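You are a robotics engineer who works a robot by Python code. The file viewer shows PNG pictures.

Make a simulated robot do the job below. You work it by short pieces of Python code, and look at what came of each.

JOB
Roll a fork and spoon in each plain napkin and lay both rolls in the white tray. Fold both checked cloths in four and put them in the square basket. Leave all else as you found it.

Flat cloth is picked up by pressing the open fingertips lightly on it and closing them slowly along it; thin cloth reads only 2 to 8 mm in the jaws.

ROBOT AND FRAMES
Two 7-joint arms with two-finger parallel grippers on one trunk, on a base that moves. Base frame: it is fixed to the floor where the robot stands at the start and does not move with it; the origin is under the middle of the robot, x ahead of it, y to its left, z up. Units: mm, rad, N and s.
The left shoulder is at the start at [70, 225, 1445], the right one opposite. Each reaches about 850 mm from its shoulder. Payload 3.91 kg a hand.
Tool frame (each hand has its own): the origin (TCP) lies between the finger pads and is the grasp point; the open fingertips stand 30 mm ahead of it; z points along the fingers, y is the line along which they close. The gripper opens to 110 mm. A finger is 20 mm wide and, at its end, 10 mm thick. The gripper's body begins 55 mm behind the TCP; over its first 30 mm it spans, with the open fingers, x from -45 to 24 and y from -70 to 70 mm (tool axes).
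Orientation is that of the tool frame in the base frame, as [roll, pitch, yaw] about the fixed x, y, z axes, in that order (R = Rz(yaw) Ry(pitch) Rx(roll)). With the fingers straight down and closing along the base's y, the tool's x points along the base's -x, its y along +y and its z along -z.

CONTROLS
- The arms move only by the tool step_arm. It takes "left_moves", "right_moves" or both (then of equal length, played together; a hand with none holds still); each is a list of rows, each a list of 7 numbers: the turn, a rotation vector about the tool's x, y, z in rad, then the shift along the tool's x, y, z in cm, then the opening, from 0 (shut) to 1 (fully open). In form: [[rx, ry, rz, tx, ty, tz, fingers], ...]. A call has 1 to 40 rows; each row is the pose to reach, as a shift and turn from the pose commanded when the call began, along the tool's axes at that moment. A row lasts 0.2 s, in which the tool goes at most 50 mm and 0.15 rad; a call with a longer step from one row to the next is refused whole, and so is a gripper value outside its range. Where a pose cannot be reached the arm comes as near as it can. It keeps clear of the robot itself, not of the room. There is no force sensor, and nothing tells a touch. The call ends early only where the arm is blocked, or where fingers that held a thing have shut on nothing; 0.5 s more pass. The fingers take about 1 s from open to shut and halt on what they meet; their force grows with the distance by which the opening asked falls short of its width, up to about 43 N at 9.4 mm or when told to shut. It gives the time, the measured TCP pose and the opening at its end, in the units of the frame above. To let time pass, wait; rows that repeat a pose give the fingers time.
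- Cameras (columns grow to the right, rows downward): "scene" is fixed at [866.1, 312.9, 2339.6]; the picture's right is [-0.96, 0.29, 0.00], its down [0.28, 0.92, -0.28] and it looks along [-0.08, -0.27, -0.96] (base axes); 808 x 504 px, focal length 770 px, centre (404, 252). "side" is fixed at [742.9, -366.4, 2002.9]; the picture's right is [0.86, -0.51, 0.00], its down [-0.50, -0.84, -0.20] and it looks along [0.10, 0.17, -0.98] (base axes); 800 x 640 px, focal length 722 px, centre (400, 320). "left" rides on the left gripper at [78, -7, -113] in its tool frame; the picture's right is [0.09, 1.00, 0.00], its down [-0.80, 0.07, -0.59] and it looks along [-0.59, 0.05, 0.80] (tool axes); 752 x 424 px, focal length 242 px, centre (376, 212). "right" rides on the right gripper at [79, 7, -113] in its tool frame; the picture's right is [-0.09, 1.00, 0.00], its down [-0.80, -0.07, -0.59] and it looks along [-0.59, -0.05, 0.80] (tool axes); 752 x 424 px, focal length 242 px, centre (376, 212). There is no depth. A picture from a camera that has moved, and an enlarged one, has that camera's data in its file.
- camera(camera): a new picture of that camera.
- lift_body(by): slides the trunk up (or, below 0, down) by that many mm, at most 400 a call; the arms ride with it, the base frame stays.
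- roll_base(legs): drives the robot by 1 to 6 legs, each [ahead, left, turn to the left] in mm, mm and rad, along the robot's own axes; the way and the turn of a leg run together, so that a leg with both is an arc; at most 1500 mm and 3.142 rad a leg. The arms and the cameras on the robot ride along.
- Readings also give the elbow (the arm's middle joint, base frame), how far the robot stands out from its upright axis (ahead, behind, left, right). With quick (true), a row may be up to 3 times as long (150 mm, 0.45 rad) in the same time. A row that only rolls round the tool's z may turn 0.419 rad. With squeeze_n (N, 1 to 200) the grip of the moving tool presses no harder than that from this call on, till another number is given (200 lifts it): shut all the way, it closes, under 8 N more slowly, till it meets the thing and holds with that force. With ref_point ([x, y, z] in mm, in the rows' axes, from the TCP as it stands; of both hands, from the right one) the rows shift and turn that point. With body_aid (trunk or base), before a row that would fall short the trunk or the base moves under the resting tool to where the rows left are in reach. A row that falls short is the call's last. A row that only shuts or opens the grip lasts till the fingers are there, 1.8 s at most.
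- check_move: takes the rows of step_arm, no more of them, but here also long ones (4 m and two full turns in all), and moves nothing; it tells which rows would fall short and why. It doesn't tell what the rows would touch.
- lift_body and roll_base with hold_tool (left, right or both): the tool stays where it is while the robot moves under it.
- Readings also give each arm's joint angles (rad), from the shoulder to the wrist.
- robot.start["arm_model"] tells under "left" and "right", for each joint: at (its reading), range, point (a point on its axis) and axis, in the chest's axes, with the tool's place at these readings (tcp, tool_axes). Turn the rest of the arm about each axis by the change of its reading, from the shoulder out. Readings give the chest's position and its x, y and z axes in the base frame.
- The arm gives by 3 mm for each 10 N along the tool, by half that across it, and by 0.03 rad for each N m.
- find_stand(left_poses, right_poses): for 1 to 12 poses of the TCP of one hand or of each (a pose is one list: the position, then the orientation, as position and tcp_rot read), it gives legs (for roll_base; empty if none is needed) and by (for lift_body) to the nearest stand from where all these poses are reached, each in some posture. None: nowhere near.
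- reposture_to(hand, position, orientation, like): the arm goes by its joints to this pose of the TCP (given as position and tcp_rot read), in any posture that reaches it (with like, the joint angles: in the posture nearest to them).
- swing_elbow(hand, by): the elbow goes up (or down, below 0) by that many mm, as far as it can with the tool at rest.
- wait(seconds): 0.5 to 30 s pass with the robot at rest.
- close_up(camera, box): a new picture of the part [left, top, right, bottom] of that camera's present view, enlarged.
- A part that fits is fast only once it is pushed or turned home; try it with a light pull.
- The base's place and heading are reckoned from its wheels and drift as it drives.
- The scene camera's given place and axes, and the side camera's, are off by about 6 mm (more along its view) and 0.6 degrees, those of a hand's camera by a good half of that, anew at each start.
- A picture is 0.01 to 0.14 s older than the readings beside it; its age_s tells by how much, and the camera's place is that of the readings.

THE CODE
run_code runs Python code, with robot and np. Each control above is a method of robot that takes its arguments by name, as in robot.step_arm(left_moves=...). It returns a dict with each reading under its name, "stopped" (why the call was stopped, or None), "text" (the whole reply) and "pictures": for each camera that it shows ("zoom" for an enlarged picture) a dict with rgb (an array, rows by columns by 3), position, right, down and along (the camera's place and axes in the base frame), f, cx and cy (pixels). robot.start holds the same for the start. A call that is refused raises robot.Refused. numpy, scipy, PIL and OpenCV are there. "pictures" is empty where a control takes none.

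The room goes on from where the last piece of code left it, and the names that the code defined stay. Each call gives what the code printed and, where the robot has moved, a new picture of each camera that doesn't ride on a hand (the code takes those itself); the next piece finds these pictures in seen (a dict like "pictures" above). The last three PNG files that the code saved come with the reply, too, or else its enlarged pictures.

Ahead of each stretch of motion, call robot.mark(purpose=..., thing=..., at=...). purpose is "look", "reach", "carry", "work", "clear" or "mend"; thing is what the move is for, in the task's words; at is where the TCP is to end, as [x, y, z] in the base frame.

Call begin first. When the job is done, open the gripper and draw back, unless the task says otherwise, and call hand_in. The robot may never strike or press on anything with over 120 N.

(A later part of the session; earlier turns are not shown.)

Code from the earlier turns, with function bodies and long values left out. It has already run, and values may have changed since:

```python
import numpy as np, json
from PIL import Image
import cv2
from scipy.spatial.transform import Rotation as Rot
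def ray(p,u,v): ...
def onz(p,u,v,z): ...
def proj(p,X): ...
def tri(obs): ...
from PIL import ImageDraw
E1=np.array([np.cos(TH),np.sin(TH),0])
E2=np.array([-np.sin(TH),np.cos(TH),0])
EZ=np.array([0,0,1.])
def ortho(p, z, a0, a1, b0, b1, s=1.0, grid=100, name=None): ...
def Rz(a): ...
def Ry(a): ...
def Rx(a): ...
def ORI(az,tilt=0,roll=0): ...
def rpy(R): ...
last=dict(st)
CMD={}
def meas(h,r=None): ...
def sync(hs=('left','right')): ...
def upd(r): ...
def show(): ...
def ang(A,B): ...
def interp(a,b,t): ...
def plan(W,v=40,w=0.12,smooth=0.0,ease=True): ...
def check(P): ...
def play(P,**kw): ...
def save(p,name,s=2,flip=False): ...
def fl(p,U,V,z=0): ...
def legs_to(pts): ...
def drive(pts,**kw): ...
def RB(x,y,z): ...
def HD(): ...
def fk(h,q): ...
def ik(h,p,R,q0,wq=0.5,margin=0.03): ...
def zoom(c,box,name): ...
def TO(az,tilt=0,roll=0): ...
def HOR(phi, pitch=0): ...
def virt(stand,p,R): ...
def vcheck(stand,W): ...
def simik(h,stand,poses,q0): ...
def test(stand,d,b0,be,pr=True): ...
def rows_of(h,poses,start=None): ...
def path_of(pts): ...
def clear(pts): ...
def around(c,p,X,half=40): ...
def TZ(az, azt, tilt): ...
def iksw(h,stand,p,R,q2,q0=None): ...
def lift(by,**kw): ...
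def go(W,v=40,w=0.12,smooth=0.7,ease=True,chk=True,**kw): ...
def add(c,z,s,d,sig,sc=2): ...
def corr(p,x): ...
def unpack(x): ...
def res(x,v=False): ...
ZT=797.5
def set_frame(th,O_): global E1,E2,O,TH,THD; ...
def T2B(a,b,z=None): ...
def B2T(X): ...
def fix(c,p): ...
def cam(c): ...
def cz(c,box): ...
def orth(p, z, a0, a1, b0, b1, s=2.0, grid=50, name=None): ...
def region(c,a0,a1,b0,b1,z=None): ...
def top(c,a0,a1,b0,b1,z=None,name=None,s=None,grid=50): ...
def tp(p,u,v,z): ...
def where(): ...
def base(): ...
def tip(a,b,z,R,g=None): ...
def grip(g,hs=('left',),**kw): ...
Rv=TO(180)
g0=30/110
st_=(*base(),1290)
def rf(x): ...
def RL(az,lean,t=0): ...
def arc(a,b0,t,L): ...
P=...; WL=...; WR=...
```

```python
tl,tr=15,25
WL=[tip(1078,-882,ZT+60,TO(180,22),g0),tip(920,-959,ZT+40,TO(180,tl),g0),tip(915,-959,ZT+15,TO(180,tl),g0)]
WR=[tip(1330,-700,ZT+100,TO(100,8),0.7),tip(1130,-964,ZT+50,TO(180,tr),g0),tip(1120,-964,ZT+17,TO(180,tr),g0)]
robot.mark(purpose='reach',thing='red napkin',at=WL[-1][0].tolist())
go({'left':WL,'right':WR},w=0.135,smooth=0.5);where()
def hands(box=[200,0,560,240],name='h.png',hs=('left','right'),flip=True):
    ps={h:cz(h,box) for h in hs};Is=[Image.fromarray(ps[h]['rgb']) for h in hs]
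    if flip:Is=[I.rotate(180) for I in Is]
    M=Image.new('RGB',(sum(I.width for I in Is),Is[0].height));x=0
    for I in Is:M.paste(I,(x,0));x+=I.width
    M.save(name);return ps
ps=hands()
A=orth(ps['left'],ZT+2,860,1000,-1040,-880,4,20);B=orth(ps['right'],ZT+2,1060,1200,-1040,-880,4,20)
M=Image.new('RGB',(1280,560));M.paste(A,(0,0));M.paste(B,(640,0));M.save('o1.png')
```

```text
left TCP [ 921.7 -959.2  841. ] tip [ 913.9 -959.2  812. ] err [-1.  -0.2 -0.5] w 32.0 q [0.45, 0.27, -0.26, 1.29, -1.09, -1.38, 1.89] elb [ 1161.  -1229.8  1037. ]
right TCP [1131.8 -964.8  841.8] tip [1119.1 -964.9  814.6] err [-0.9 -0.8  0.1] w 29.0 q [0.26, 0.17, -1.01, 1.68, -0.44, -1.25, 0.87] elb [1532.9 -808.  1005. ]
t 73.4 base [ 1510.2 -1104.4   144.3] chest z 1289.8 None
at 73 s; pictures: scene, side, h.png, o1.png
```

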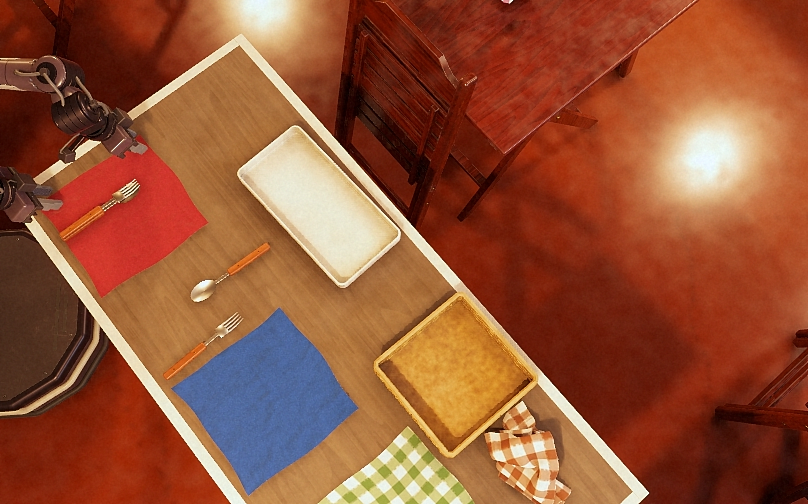

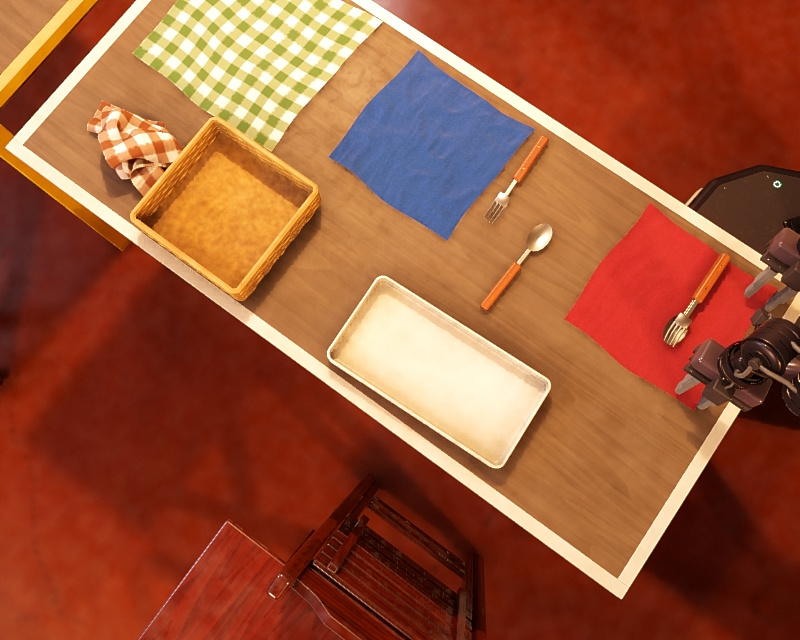

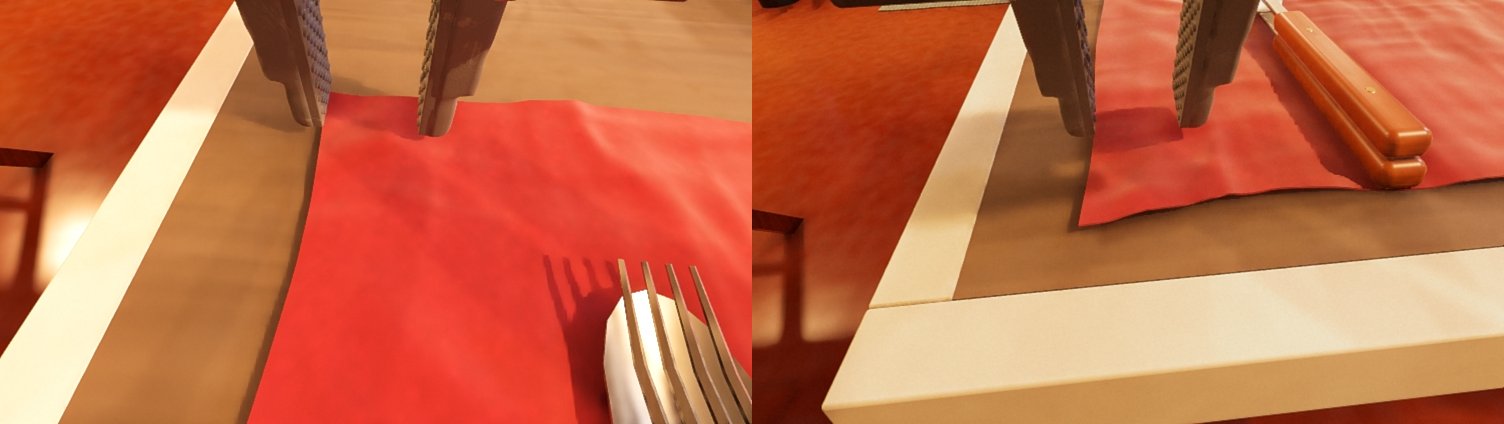

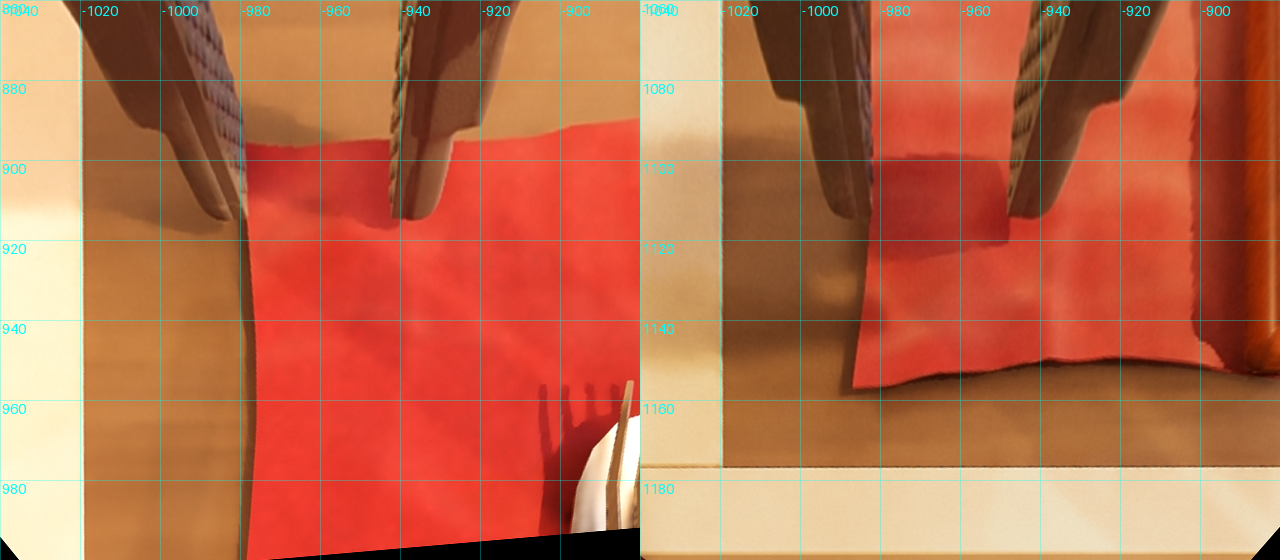

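```python
go({'left':[tip(916,-956,ZT+2.6-1,TO(180,tl))],'right':[tip(1121,-963,ZT+4.2-1,TO(180,tr))]},v=6);where()
ps=hands([280,90,480,203])
```

```text
left TCP [ 922.7 -956.4  832.3] tip [ 914.8 -956.4  803.4] err [-1.1 -0.4  4.2] w 29.0 q [0.46, 0.29, -0.32, 1.26, -1.03, -1.34, 1.87] elb [ 1156.7 -1232.3  1039. ]
right TCP [1132.4 -964.7  832.7] tip [1119.5 -964.7  805.6] err [-1.3 -1.7  4.8] w 29.0 q [0.28, 0.18, -1.03, 1.66, -0.41, -1.21, 0.87] elb [1532.7 -803.5 1006. ]
t 74.7 base [ 1510.2 -1104.4   144.3] chest z 1290.1 None
at 75 s; pictures: scene, side, h.png
```

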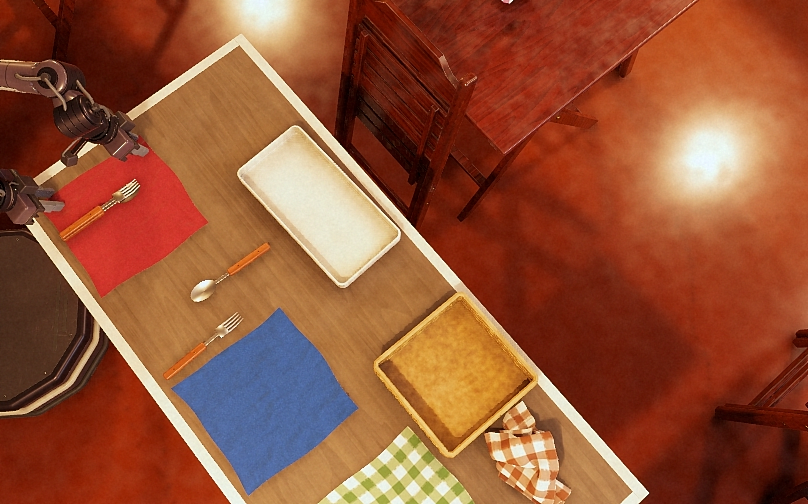

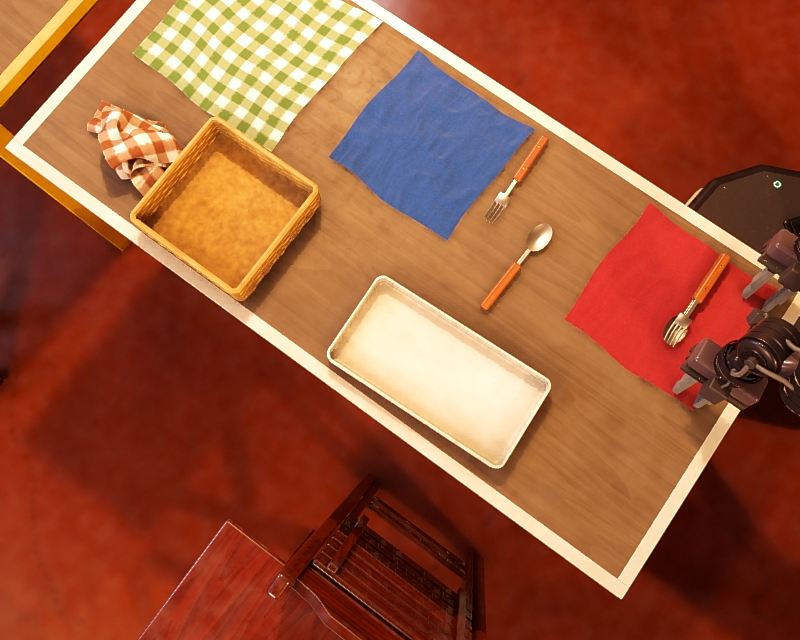

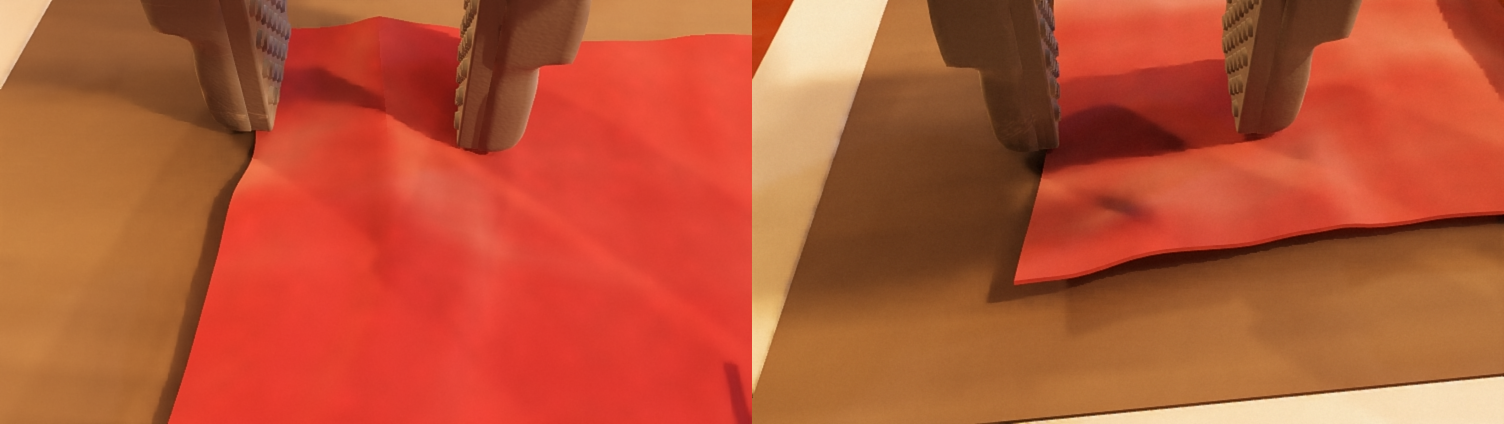

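```python
def pinch(dirs,w0,dz=0.0,follow=1.0,sq=25):
    """close slowly from w0 mm; dirs: hand->unit vector toward the inner finger"""
    ws=[w for w in np.arange(w0-5,9,-5.0)]+[0,0,0,0];P={}
    for h,d in dirs.items():
        p,R=CMD[h];P[h]=[];prev=w0
        for w in ws:
            P[h].append((p+EZ*dz+d*follow*(w0-max(prev,5))/2,R,w/110));prev=w
    return play(P,squeeze_n=sq)
robot.mark(purpose='work',thing='red napkin',at=CMD['left'][0].tolist())
pinch({'left':E2,'right':E2},29,dz=2.2);where()
ps=hands([280,90,480,203]);top('side',870,1210,-1030,-690,ZT+5,'o2.png')
```

```text
left TCP [ 923.1 -944.3  832.5] tip [ 915.2 -944.3  803.6] err [-0.6 -0.3  2.2] w 2.0 q [0.48, 0.27, -0.34, 1.24, -1.0, -1.35, 1.87] elb [ 1155.  -1223.8  1041. ]
right TCP [1132.4 -952.5  832.8] tip [1119.5 -952.4  805.7] err [-1.3 -1.5  2.7] w 1.8 q [0.27, 0.19, -1.0, 1.67, -0.43, -1.21, 0.86] elb [1537.1 -801.1 1006. ]
t 76.7 base [ 1510.2 -1104.4   144.3] chest z 1289.9 None
at 77 s; pictures: scene, side, h.png, o2.png
```

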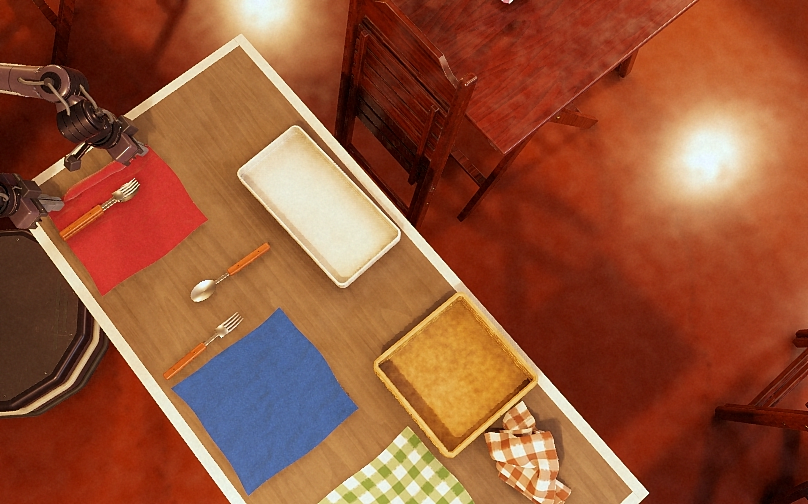

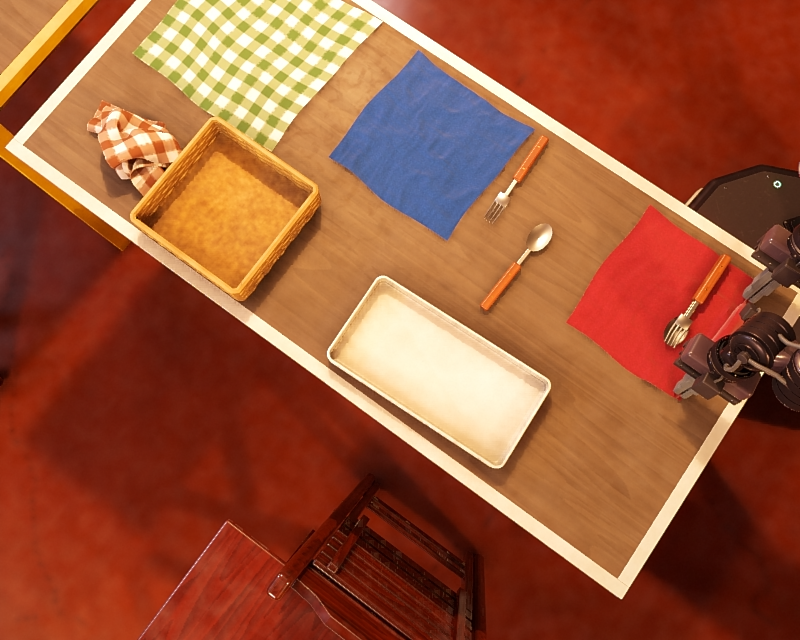

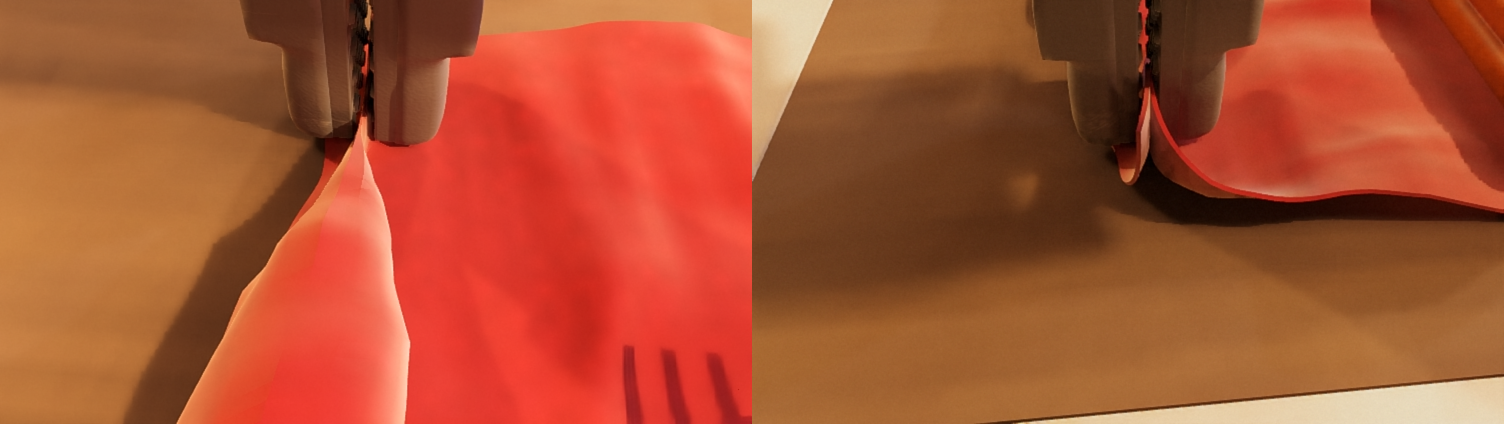

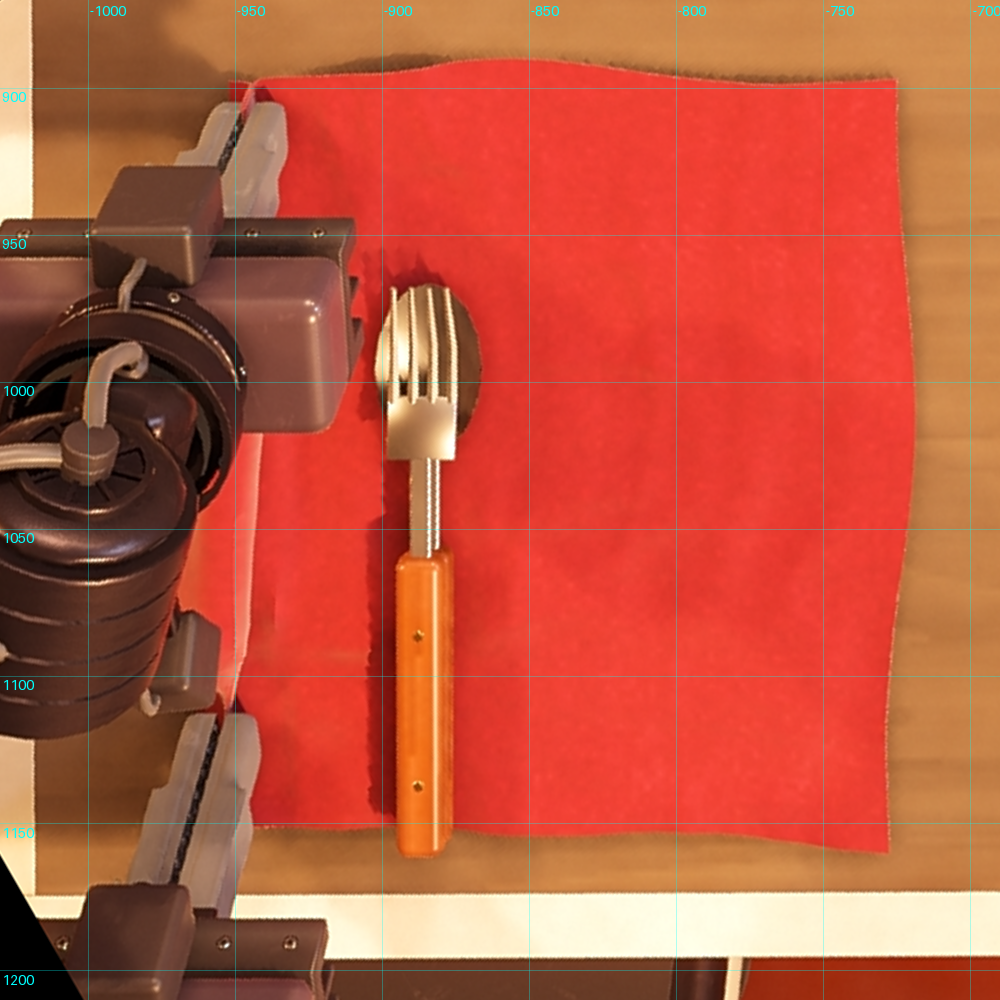

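```python
def flap(aL,aR,db=0,tl=15,tr=25):
    R_=[(-951,812,0),(-938,838,0),(-912,853,.25),(-885,852,.55),(-868,841,.8),(-860,831,1)]
    L_=[(-943,810,0),(-932,835,0),(-912,848,.25),(-888,848,.55),(-873,839,.8),(-865,829,1)]
    return {'left':[tip(aL,b+db,z,RL(180,25*l,tl)) for b,z,l in L_],'right':[tip(aR,b+db,z,RL(180,30*l,tr)) for b,z,l in R_]}
W=flap(916,1121)
robot.mark(purpose='work',thing='red napkin',at=W['left'][-1][0].tolist())
go(W,v=14,w=0.08,smooth=0.5);where()
ps=hands([200,0,560,240]);top('side',870,1210,-1030,-690,ZT+15,'o2.png')
```

```text
left TCP [ 922.5 -850.9  855.3] tip [ 914.6 -863.   829. ] err [-1.3  1.9  0. ] w 2.0 q [1.03, -0.13, -0.65, 0.33, -0.64, -1.5, 1.62] elb [ 1138.5 -1057.6  1151. ]
right TCP [1133.2 -846.6  855.4] tip [1120.6 -860.1  831.8] err [-0.5 -0.2  0.9] w 1.8 q [0.43, 0.38, -0.67, 1.51, -1.16, -0.46, 1.38] elb [1535.7 -728.2 1040. ]
t 80.3 base [ 1510.2 -1104.4   144.3] chest z 1290.0 None
at 80 s; pictures: scene, side, h.png, o2.png
```

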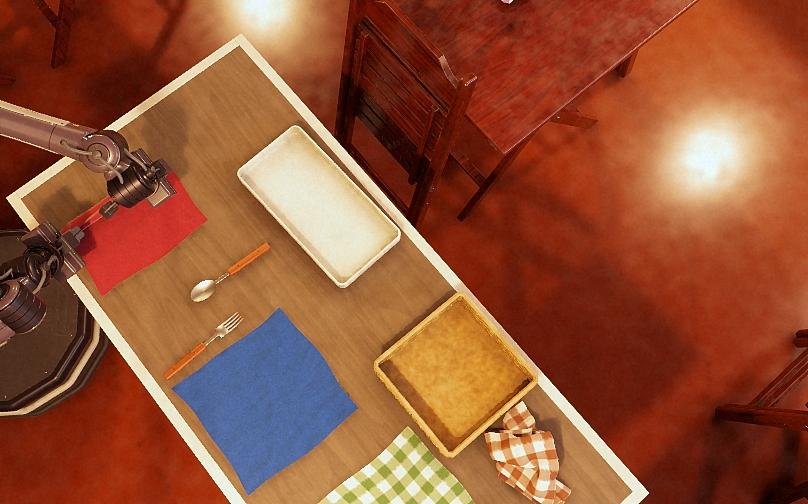

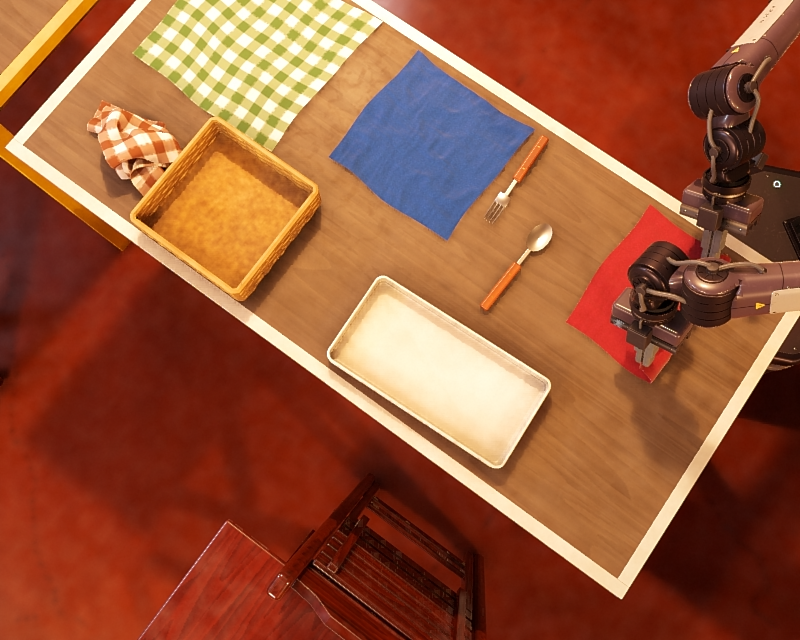

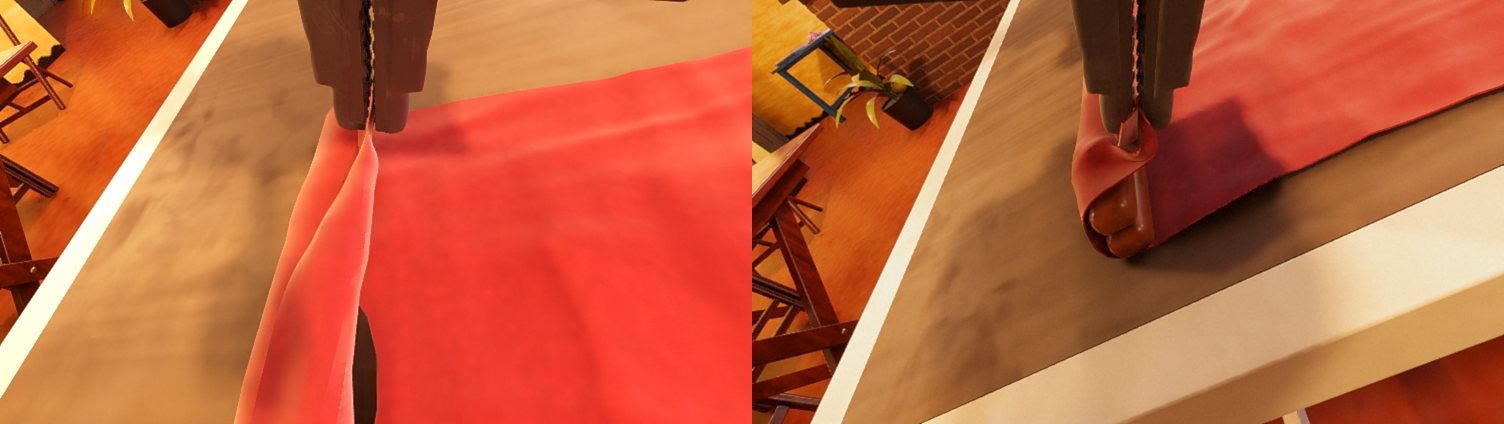

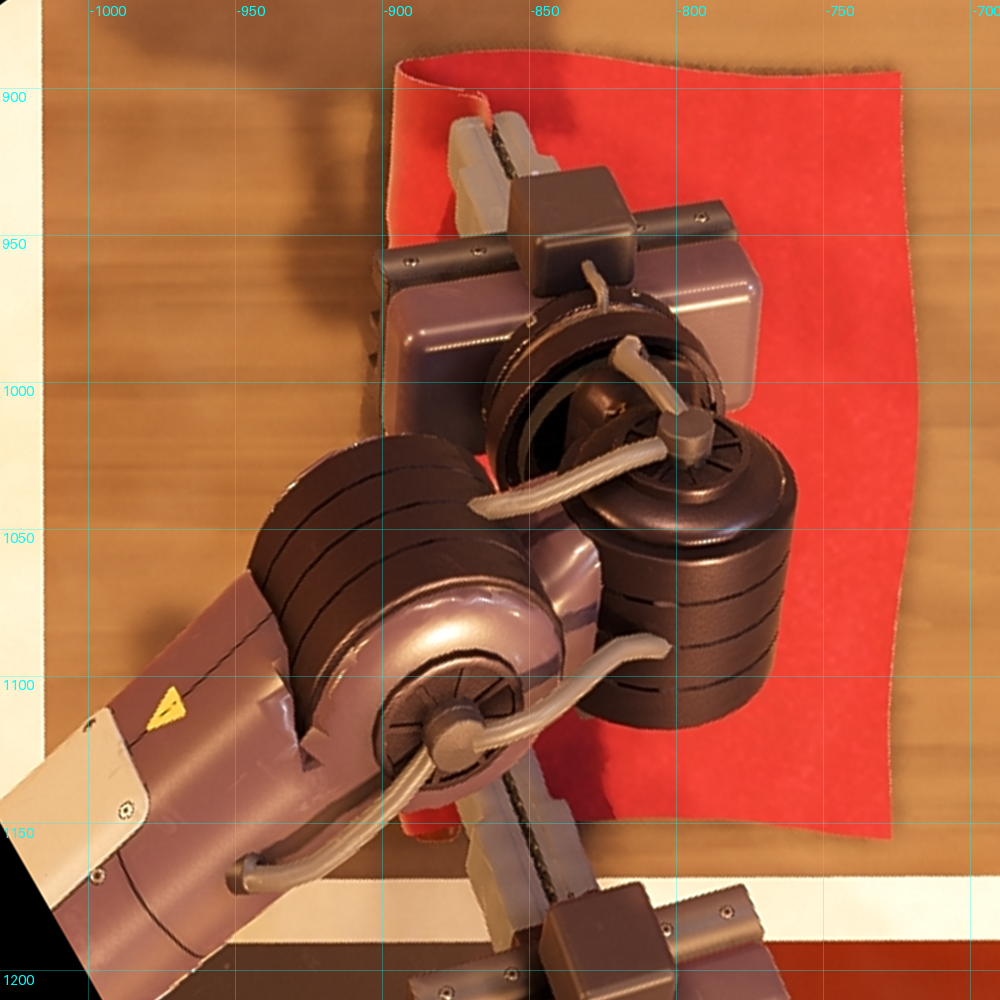

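```python
go({'left':[tip(916,-860,815,RL(180,22,tl))],'right':[tip(1121,-859,819,RL(180,30,tr))]},v=7)
robot.mark(purpose='clear',thing='red napkin',at=tip(1125,-825,845,RL(180,30,tr))[0].tolist())
grip(14/110,hs=('right',))
go({'right':[tip(1121,-838,826,RL(180,30,tr)),tip(1130,-820,850,RL(180,30,tr))]},v=12);where()
ps=hands([200,0,560,240]);top('scene',870,1210,-1030,-690,ZT+15,'o2.png')
```

```text
left TCP [ 921.8 -847.1  841.5] tip [ 914.1 -857.9  814.6] err [-2.   2.1 -0.4] w 2.0 q [1.01, -0.12, -0.66, 0.32, -0.6, -1.44, 1.6] elb [ 1139.5 -1060.2  1147. ]
right TCP [1142.1 -806.5  874.1] tip [1129.4 -820.   850.5] err [-0.6 -0.1  0.6] w 13.8 q [0.47, 0.44, -0.61, 1.52, -1.25, -0.4, 1.4] elb [1541.7 -710.  1051. ]
t 84.3 base [ 1510.2 -1104.4   144.3] chest z 1290.0 None
at 84 s; pictures: scene, side, h.png, o2.png
```

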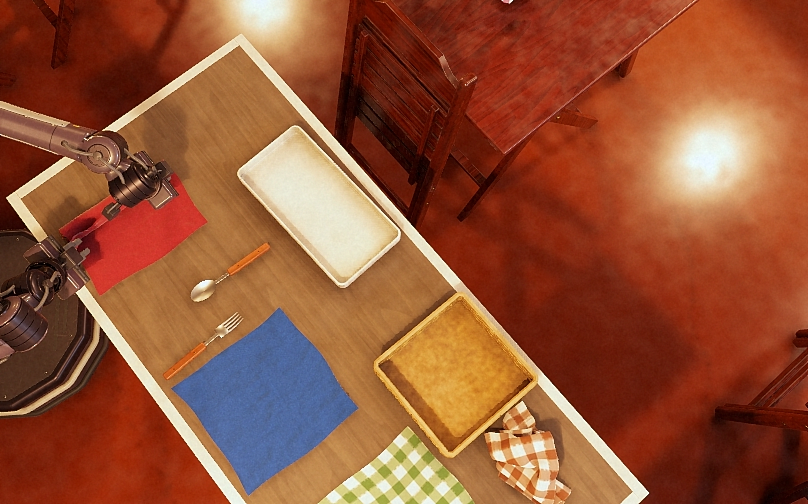

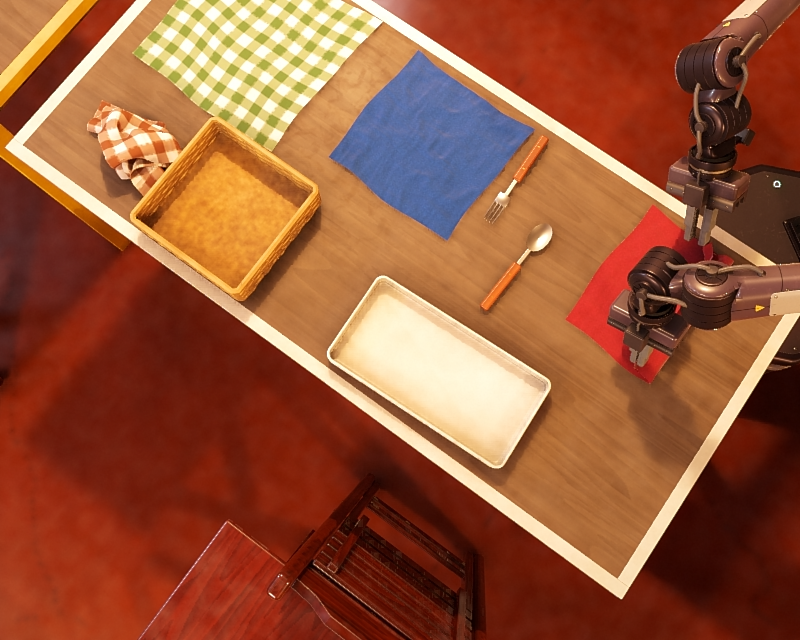

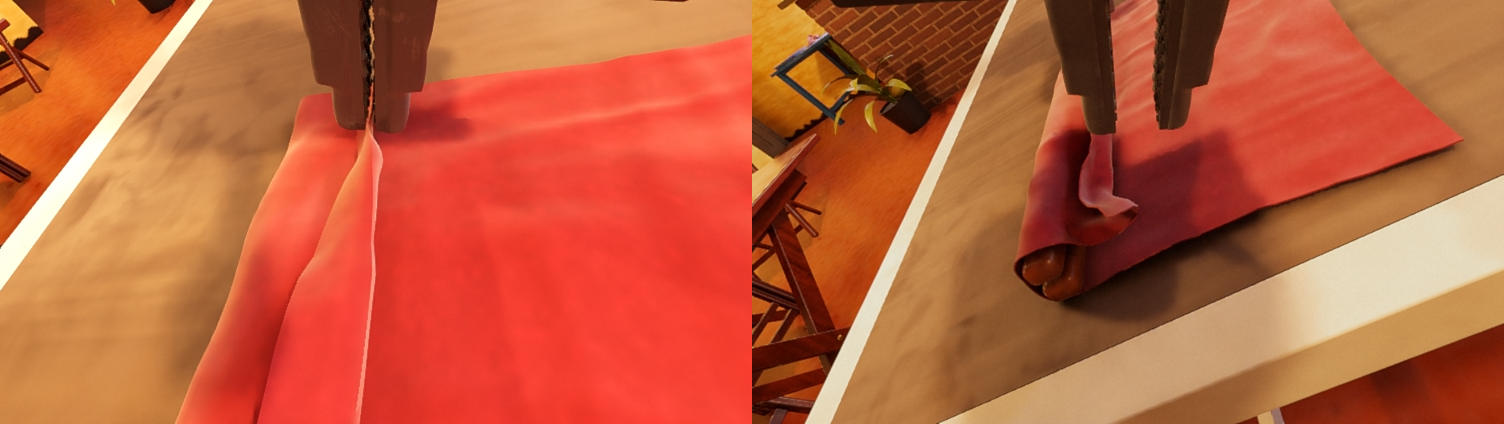

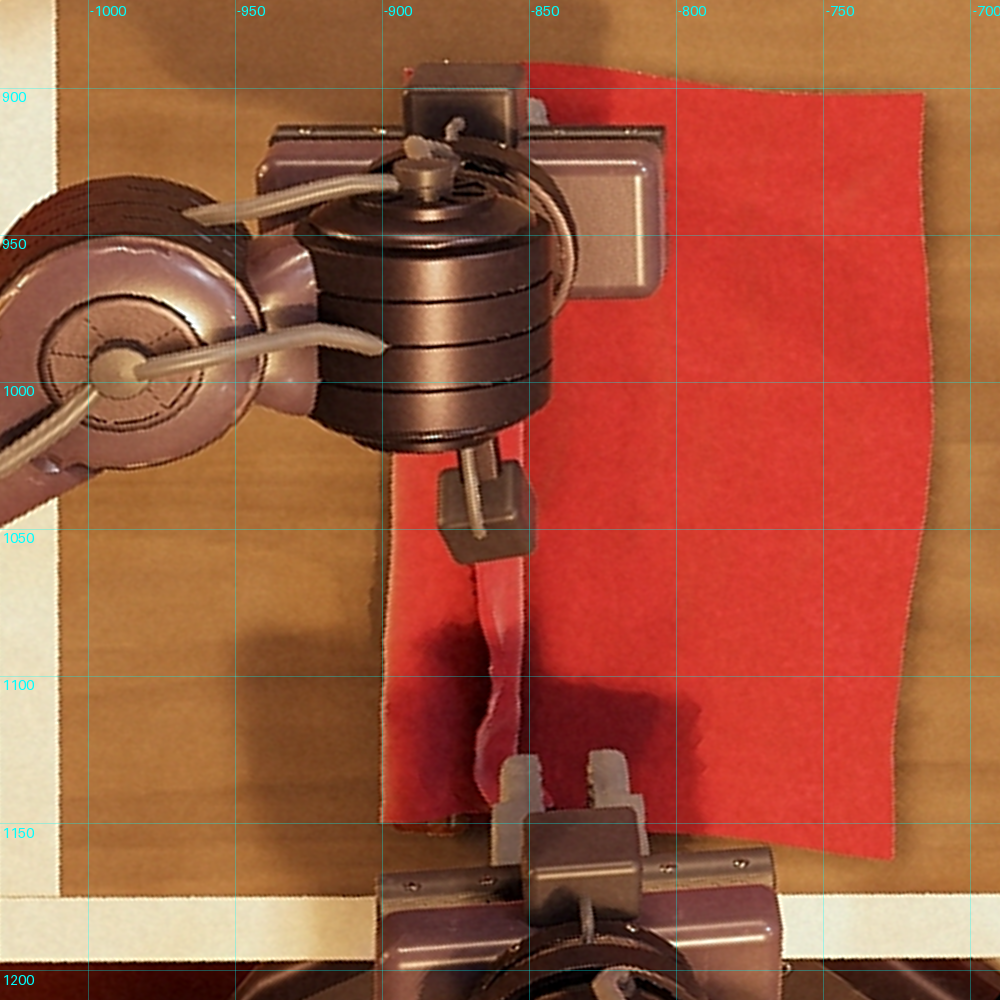

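```python
z=cz('right',[340,40,490,170]);save(z,'z1.png',2,True);ZRa=z
def vplane(p,a,b0,b1,z0,z1,s=10,grid=10,name=None):
    H=int((z1-z0)*s);W=int((b1-b0)*s);bb=b0+(np.arange(W)+.5)/s;zz=z1-(np.arange(H)+.5)/s
    B,Z=np.meshgrid(bb,zz);X=O+a*E1+B[...,None]*E2+Z[...,None]*EZ
    uv=proj(p,X)-.5;I=Image.fromarray(cv2.remap(p['rgb'],uv[...,0].astype('f4'),uv[...,1].astype('f4'),cv2.INTER_CUBIC));d=ImageDraw.Draw(I,'RGBA')
    for z in range(int(np.ceil(z0/grid))*grid,int(z1)+1,grid):d.line([(0,(z1-z)*s),(W,(z1-z)*s)],fill=(0,255,255,70));d.text((2,(z1-z)*s),str(z),fill=(0,255,255),font_size=14)
    for b in range(int(np.ceil(b0/grid))*grid,int(b1)+1,grid):d.line([((b-b0)*s,0),((b-b0)*s,H)],fill=(0,255,255,70));d.text(((b-b0)*s+2,2),str(b),fill=(0,255,255),font_size=14)
    if name:I.save(name)
    return I
vplane(z,1153,-920,-830,785,845,name='o1.png')
top('scene',1090,1190,-930,-810,ZT+15,'o2.png',grid=10,s=8)
```

```text
at 84 s; pictures: z1.png, o1.png, o2.png
```

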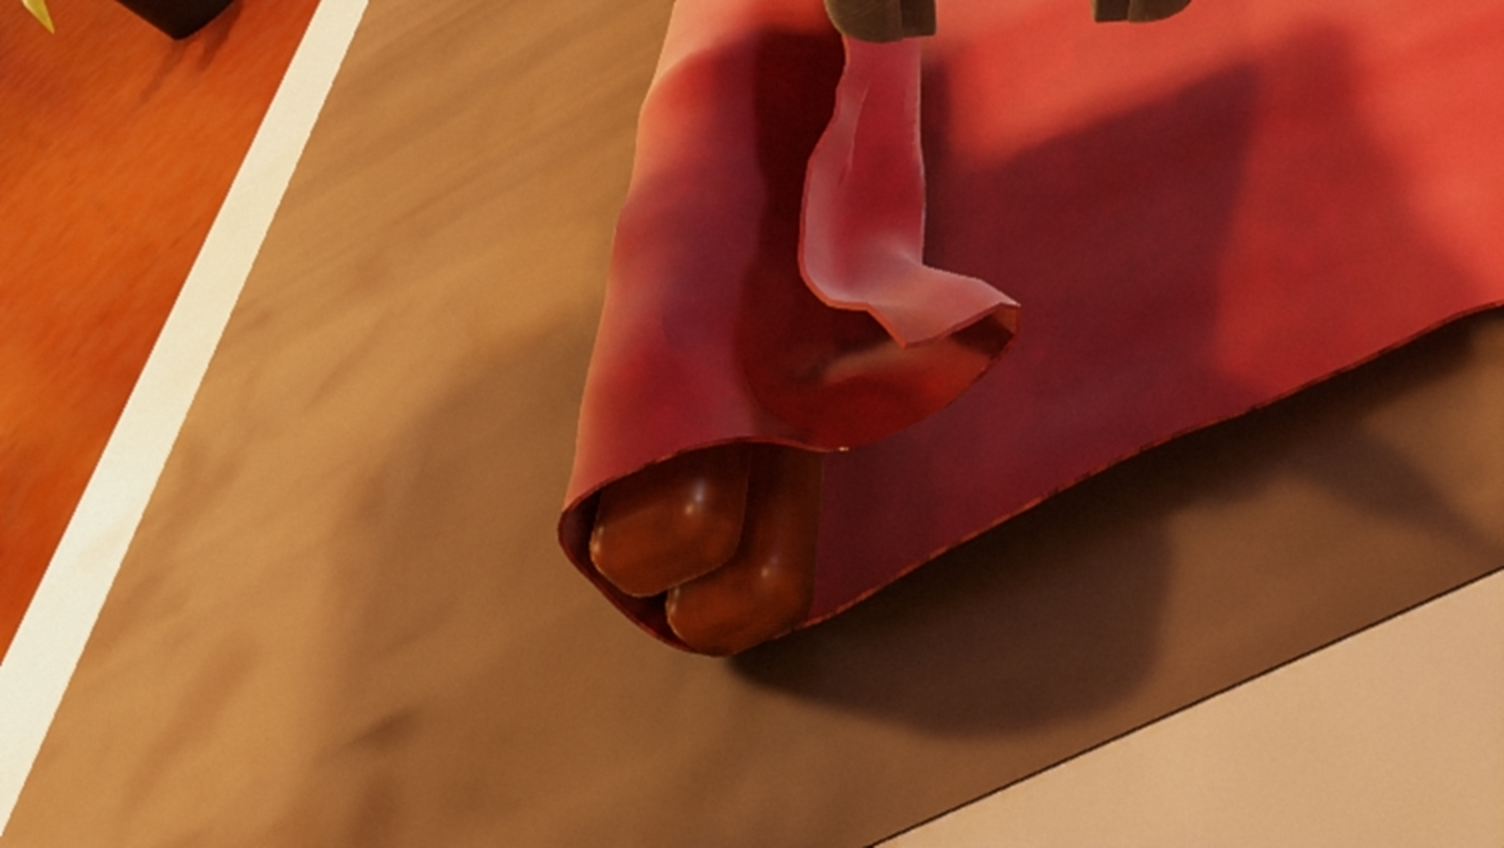

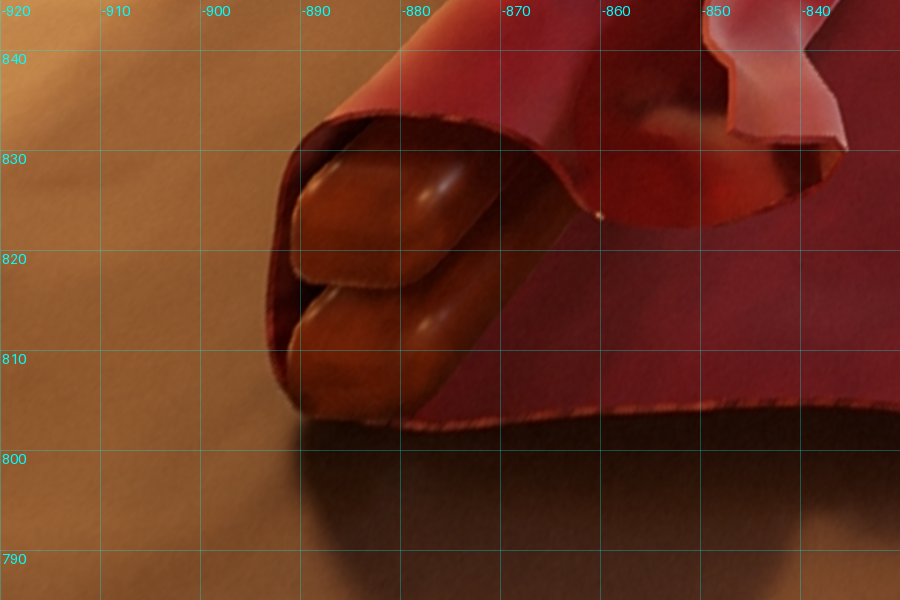

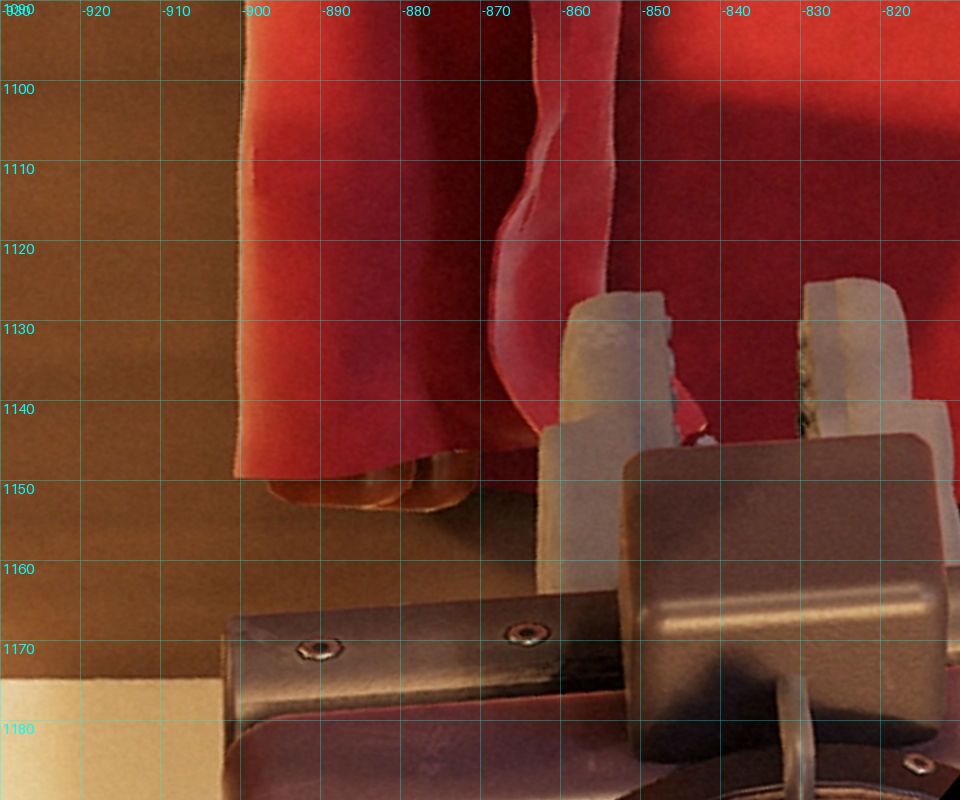

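```python
def HP(phi,t):  # t: tilt from the vertical (90 = level), phi: roll about the tool axis, 180 = camera below
    return TO(180,t)@Rz(phi-180)
print(ang(HP(0,90),HOR(0)),ang(HP(40,90),HOR(40)))
g1=36/110
WR=[tip(1150,-830,885,HP(175,55),0.2),tip(1150,-860,885,HP(110,85),g1),tip(1140,-880,875,HP(55,90),g1),tip(1128,-883.5,856,HP(0,90),g1)]
def rollpath(a,b0,z0,n=30,span=360,adv=125):
    out=[]
    for k in range(1,n+1):
        ph=span*k/n
        out.append(tip(a,b0+adv*ph/360,z0,HOR(ph),0.0))
    return out
P=plan({'right':WR},40,0.145,0.5);r=check(P)
PP={'right':P['right'][2::3]+[tip(1125.5,-883.5,815,HOR(0),g1)]+rollpath(1125.5,-883.5,822,24)};r2=check(PP)
if 'every row' in r['text'] and 'every row' in r2['text']:
    robot.mark(purpose='reach',thing='fork and spoon in the red napkin',at=tip(1125.5,-883.5,815,HOR(0))[0].tolist())
    play(P);where();ps=hands()
```

```text
2.6267997579713213e-16 5.246543895487516e-16
29 rows: every row is in reach
34 rows: every row is in reach
left TCP [ 922.  -847.6  841.7] tip [ 914.3 -858.4  814.8] err [-1.8  1.6 -0.2] w 2.0 q [1.02, -0.12, -0.66, 0.32, -0.6, -1.44, 1.59] elb [ 1139.5 -1060.2  1147. ]
right TCP [1157.7 -884.2  856.8] tip [1127.7 -884.2  856.9] err [-0.3 -0.7  0.8] w 34.8 q [0.34, 0.51, -1.64, 1.5, 0.95, 0.1, -2.48] elb [1588.2 -730.8 1033. ]
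t 90.6 base [ 1510.2 -1104.4   144.3] chest z 1290.0 None
at 91 s; pictures: scene, side, h.png
```

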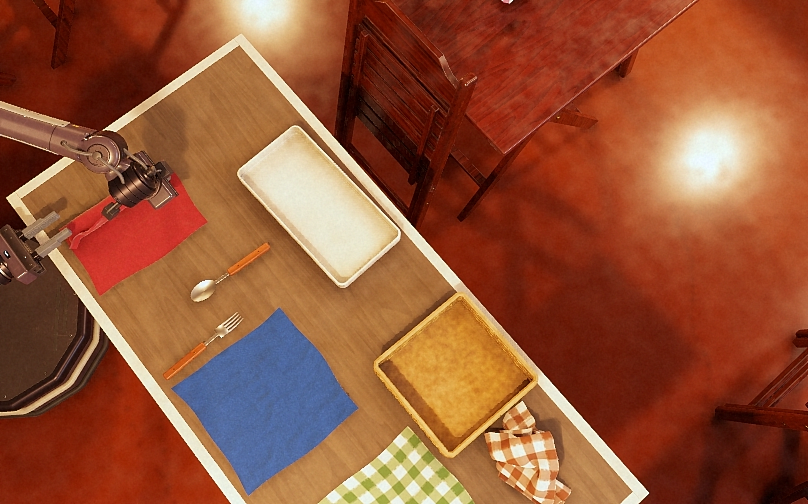

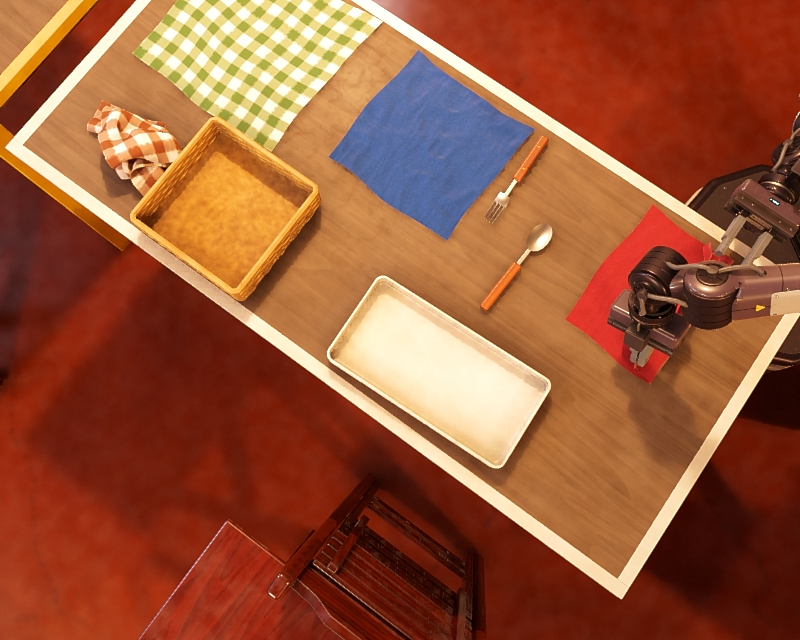

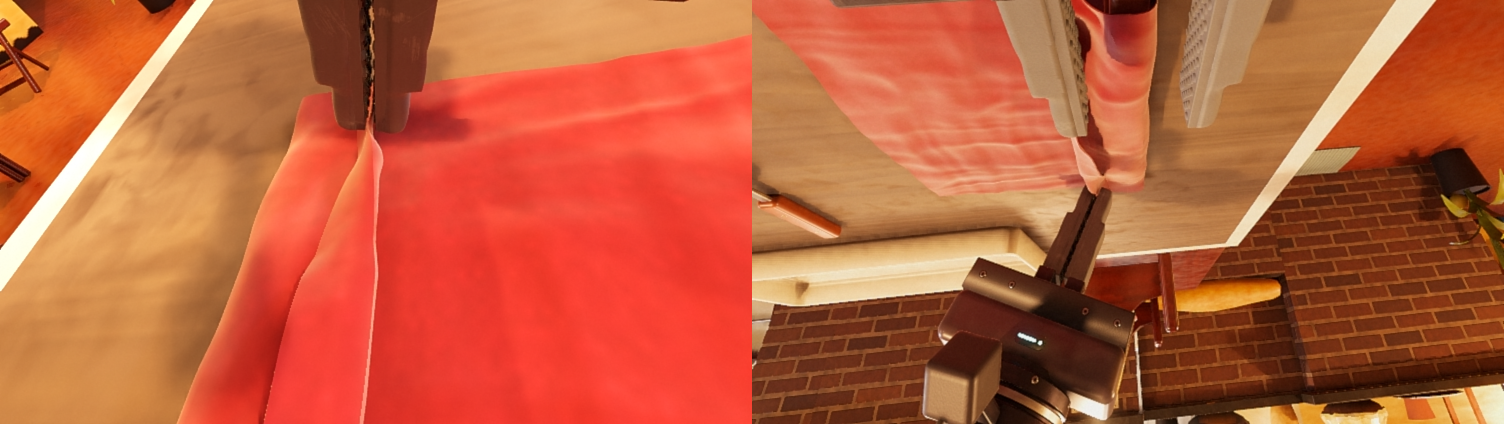

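```python
go({'right':[tip(1125.5,-883,830,HOR(0)),tip(1125.5,-883,814,HOR(0))]},v=[12,6]);where()
save(cz('right',[250,100,500,260]),'z1.png',1.6);top('scene',1060,1220,-960,-790,ZT+15,'o2.png',grid=20,s=6)
```

```text
left TCP [ 922.  -847.6  841.7] tip [ 914.3 -858.4  814.8] err [-1.8  1.6 -0.2] w 2.0 q [1.02, -0.12, -0.66, 0.32, -0.6, -1.44, 1.59] elb [ 1139.5 -1060.2  1147. ]
right TCP [1154.9 -883.2  814.8] tip [1124.9 -883.1  814.9] err [-0.6 -0.2  0.8] w 34.8 q [0.3, 0.41, -1.62, 1.28, 0.96, 0.19, -2.4] elb [1579.  -756.3 1019. ]
t 92.1 base [ 1510.2 -1104.4   144.3] chest z 1290.0 None
at 92 s; pictures: scene, side, z1.png, o2.png
```

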